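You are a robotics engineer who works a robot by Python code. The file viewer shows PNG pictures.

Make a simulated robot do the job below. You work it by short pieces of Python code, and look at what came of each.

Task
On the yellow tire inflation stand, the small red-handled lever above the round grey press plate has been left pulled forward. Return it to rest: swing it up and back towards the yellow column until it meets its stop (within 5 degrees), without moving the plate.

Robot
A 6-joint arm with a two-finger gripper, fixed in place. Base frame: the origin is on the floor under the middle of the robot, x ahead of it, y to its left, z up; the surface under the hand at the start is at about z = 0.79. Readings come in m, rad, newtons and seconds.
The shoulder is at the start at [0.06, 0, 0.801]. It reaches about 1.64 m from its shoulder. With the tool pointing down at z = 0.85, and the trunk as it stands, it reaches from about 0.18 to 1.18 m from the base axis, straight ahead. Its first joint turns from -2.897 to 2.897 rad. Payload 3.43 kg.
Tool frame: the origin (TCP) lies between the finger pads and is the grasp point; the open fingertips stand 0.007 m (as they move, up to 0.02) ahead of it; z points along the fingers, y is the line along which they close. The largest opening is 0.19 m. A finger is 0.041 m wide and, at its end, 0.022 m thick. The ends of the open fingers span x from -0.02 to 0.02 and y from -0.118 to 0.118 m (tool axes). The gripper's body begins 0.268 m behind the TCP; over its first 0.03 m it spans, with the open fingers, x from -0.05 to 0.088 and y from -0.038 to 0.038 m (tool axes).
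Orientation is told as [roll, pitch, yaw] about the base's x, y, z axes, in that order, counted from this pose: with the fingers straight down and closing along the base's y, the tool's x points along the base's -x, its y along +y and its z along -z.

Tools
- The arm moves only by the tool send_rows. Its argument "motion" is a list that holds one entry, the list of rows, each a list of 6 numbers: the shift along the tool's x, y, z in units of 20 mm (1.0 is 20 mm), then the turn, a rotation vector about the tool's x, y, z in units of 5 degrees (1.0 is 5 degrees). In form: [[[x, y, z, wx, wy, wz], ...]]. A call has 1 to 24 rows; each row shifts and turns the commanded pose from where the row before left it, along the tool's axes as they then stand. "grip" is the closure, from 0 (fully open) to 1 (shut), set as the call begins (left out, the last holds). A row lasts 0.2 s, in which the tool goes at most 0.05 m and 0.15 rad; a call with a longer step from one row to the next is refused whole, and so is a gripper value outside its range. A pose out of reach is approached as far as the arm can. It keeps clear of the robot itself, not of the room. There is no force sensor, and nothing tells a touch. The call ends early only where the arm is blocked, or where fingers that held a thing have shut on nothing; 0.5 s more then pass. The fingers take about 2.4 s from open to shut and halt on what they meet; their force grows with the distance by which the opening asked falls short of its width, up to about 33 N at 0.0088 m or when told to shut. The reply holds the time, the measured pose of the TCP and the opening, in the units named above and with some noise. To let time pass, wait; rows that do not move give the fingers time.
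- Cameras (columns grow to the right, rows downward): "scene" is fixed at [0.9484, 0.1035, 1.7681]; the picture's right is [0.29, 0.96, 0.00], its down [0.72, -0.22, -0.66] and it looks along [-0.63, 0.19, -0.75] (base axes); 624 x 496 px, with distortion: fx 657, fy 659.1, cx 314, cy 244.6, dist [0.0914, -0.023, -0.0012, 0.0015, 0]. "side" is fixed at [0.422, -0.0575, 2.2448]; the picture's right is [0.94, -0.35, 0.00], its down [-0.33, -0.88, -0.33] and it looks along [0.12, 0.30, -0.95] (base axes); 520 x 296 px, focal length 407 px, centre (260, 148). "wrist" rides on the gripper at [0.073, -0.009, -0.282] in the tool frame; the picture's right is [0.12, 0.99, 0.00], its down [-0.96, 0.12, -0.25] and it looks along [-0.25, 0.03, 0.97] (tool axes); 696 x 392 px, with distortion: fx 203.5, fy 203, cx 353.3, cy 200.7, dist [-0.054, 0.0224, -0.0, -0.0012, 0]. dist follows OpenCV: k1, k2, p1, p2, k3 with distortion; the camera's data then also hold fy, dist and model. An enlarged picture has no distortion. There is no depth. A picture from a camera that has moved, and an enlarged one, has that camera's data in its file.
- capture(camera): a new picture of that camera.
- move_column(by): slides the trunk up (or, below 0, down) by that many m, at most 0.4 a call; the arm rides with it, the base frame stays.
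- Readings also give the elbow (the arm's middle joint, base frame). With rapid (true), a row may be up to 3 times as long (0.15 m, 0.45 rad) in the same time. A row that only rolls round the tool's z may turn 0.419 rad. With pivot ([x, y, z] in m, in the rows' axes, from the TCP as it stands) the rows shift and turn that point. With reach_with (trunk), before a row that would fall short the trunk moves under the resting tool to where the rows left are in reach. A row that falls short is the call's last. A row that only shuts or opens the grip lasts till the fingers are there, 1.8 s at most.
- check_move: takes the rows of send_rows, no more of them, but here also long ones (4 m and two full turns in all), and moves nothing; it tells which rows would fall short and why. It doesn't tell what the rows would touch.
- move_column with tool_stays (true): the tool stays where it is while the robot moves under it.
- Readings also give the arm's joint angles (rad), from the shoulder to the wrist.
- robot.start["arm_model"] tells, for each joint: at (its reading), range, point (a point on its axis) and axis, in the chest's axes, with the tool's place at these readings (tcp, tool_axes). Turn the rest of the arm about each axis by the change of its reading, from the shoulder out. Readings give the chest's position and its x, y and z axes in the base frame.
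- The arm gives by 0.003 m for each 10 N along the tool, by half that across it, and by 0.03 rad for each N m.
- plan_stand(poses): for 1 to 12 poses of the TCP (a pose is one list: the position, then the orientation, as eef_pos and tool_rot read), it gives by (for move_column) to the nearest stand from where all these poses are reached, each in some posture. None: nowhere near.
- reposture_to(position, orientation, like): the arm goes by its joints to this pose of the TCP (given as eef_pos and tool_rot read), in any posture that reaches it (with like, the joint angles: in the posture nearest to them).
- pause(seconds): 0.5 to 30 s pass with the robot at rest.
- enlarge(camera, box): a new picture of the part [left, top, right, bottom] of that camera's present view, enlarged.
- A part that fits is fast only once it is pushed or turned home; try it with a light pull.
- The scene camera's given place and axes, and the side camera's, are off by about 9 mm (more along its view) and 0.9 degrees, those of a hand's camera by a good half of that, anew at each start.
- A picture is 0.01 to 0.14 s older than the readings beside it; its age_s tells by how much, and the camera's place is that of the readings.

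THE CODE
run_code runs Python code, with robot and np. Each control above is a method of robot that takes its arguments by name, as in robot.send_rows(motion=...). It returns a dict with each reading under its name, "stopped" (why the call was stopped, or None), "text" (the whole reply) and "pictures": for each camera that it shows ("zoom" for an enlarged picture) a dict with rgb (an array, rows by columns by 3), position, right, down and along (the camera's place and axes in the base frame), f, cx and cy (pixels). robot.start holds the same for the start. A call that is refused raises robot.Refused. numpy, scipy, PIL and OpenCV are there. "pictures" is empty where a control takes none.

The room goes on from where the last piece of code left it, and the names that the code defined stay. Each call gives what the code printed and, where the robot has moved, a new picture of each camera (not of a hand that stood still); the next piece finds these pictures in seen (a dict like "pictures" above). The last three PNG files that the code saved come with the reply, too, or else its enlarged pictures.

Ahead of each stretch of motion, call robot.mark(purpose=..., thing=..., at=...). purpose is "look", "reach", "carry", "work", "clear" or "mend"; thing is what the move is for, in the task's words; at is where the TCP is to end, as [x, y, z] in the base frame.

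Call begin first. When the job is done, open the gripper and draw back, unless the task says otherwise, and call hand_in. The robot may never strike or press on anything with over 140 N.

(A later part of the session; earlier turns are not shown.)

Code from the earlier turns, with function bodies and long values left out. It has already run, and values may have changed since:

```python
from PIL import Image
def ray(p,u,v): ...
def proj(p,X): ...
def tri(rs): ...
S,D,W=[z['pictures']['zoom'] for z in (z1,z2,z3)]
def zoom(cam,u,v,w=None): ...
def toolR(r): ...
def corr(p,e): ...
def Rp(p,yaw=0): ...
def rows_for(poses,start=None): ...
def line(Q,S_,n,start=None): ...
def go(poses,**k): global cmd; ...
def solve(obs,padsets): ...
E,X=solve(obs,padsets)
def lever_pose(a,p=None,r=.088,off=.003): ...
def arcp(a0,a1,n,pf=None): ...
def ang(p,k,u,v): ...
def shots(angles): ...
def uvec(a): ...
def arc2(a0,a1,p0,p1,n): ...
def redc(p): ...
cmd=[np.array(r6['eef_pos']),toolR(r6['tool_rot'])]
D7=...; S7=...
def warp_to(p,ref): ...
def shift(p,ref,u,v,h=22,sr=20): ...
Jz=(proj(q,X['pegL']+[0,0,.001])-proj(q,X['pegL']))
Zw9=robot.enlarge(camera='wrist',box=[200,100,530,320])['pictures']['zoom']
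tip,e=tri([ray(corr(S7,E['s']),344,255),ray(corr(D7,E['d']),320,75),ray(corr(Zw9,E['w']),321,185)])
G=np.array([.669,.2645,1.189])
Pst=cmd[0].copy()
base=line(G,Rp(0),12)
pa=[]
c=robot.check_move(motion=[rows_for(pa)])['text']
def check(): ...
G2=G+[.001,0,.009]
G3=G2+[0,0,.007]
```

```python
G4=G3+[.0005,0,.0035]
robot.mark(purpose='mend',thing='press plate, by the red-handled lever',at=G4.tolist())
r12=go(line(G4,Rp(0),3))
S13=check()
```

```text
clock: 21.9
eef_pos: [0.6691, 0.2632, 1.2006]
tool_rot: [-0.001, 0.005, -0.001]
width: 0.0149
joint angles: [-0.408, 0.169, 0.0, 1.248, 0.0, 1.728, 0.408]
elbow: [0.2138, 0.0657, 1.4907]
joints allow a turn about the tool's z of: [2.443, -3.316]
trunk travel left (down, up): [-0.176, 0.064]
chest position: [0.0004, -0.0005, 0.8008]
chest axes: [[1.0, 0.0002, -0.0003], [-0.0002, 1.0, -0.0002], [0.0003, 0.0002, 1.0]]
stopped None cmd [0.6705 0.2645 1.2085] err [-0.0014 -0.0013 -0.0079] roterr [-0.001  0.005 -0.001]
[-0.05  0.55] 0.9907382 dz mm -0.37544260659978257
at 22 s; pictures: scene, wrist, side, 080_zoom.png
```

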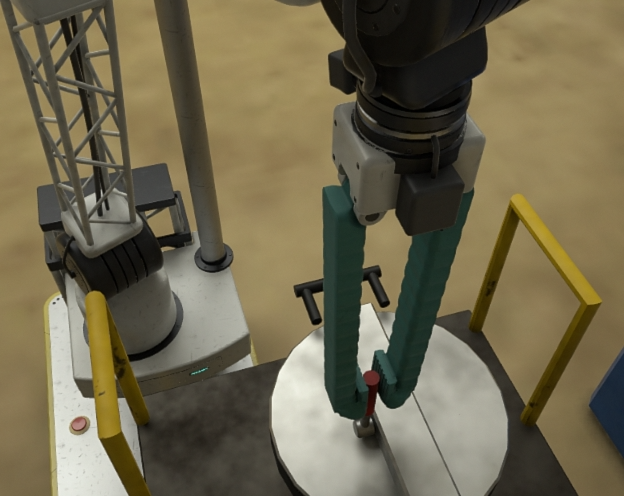

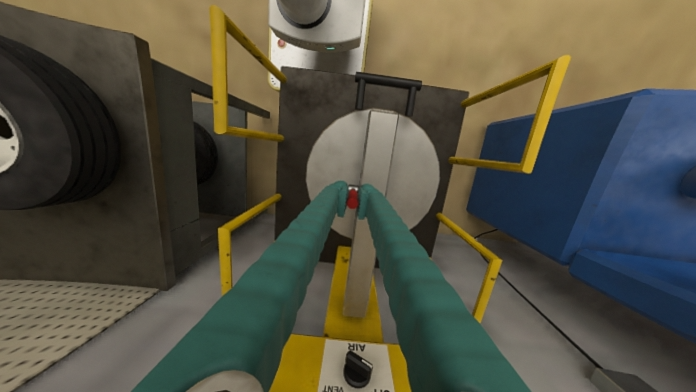

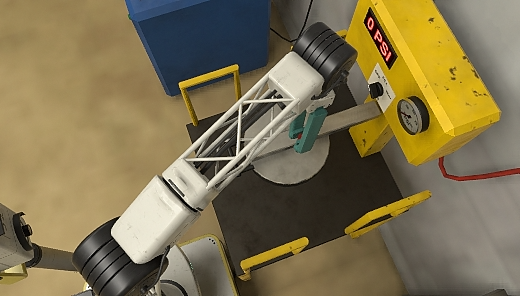

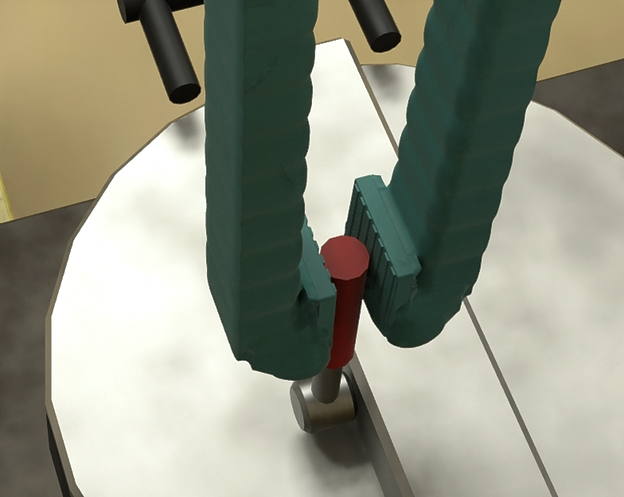

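```python
end=np.array([.62,.2645,1.34]);Pst=cmd[0].copy()
base=line(end,Rp(5),9);pa=[(Pst,Rp(0))]*4
for i,(q_,Rr) in enumerate(base,1):
    s=.5-.5*np.cos(np.pi*i/9)
    c1=Pst+[0,0,.06];c2=Pst+[-.01,0,.10]
    pa.append(((1-s)**3*Pst+3*s*(1-s)**2*c1+3*s*s*(1-s)*c2+s**3*end,Rr))
robot.mark(purpose='clear',thing='red-handled lever',at=end.tolist())
r13=go(pa,grip=0.0)
S14=check()
shots([85,90,95])
Image.fromarray(((S14['rgb'].astype(int)+S['rgb'])//2).astype(np.uint8)).save('b.png')
```

```text
clock: 27.5
eef_pos: [0.6191, 0.264, 1.34]
tool_rot: [0.0, -0.091, 0.0]
width: 0.19
joint angles: [-0.469, 0.131, 0.0, 1.009, -0.044, 1.922, 0.454]
elbow: [0.1846, 0.0608, 1.4976]
joints allow a turn about the tool's z of: [2.443, -3.316]
trunk travel left (down, up): [-0.176, 0.064]
chest position: [0.0002, -0.0005, 0.8009]
chest axes: [[1.0, 0.0, 0.0], [0.0, 1.0, -0.0001], [0.0, 0.0001, 1.0]]
stopped None cmd [0.62   0.2645 1.34  ] err [-0.0009 -0.0005  0.    ] roterr [ 0.     -0.0037  0.    ]
[-0.05  0.05] 0.9995164 dz mm -0.034743903985399366
at 27 s; pictures: scene, wrist, side, a.png, c.png, b.png
```

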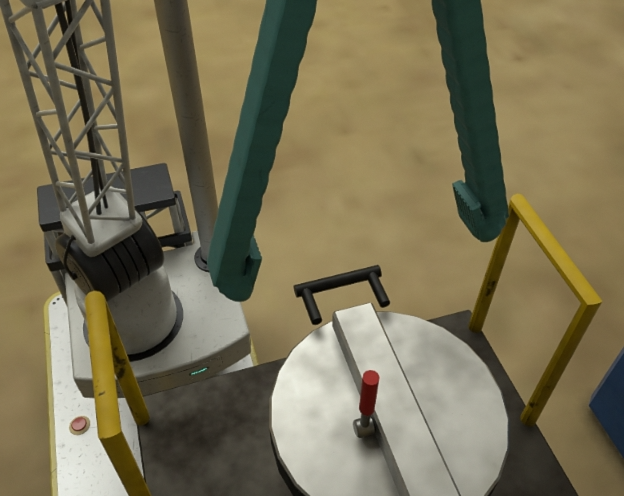

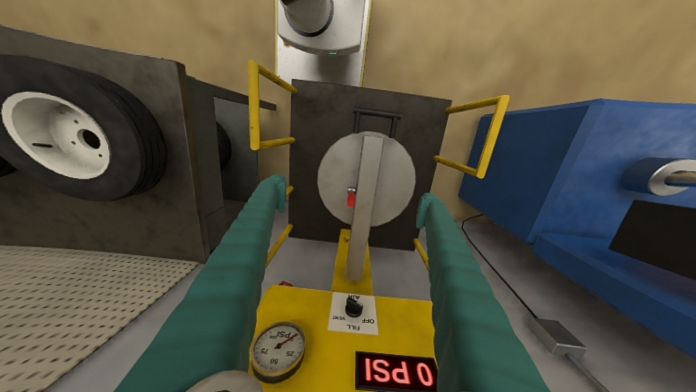

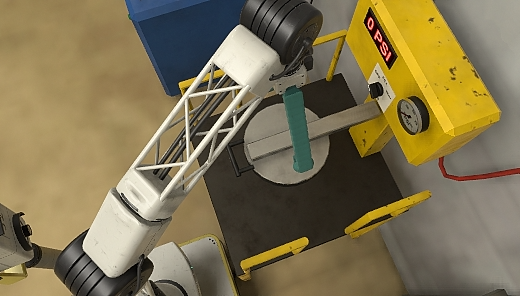

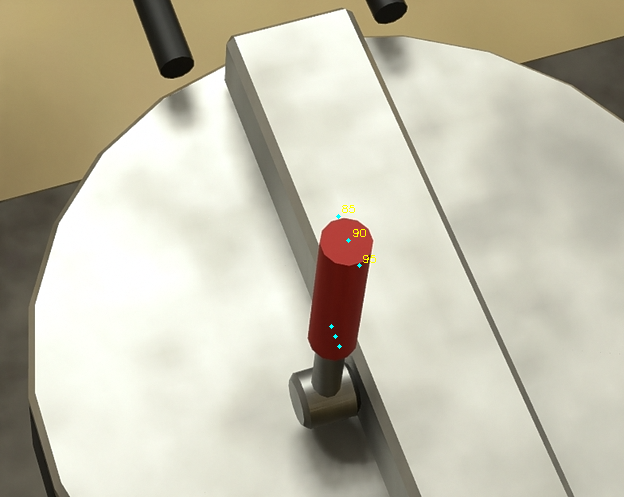

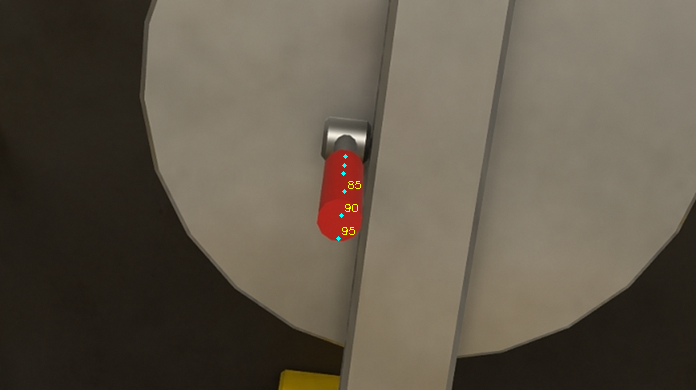

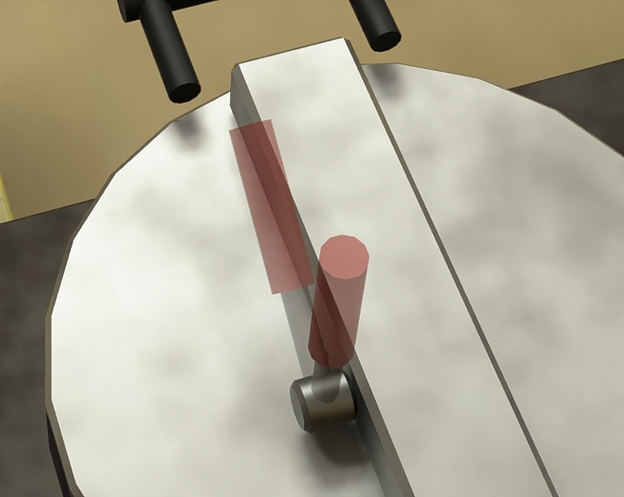

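Request:
hand_in()

```text
Handed in.
```

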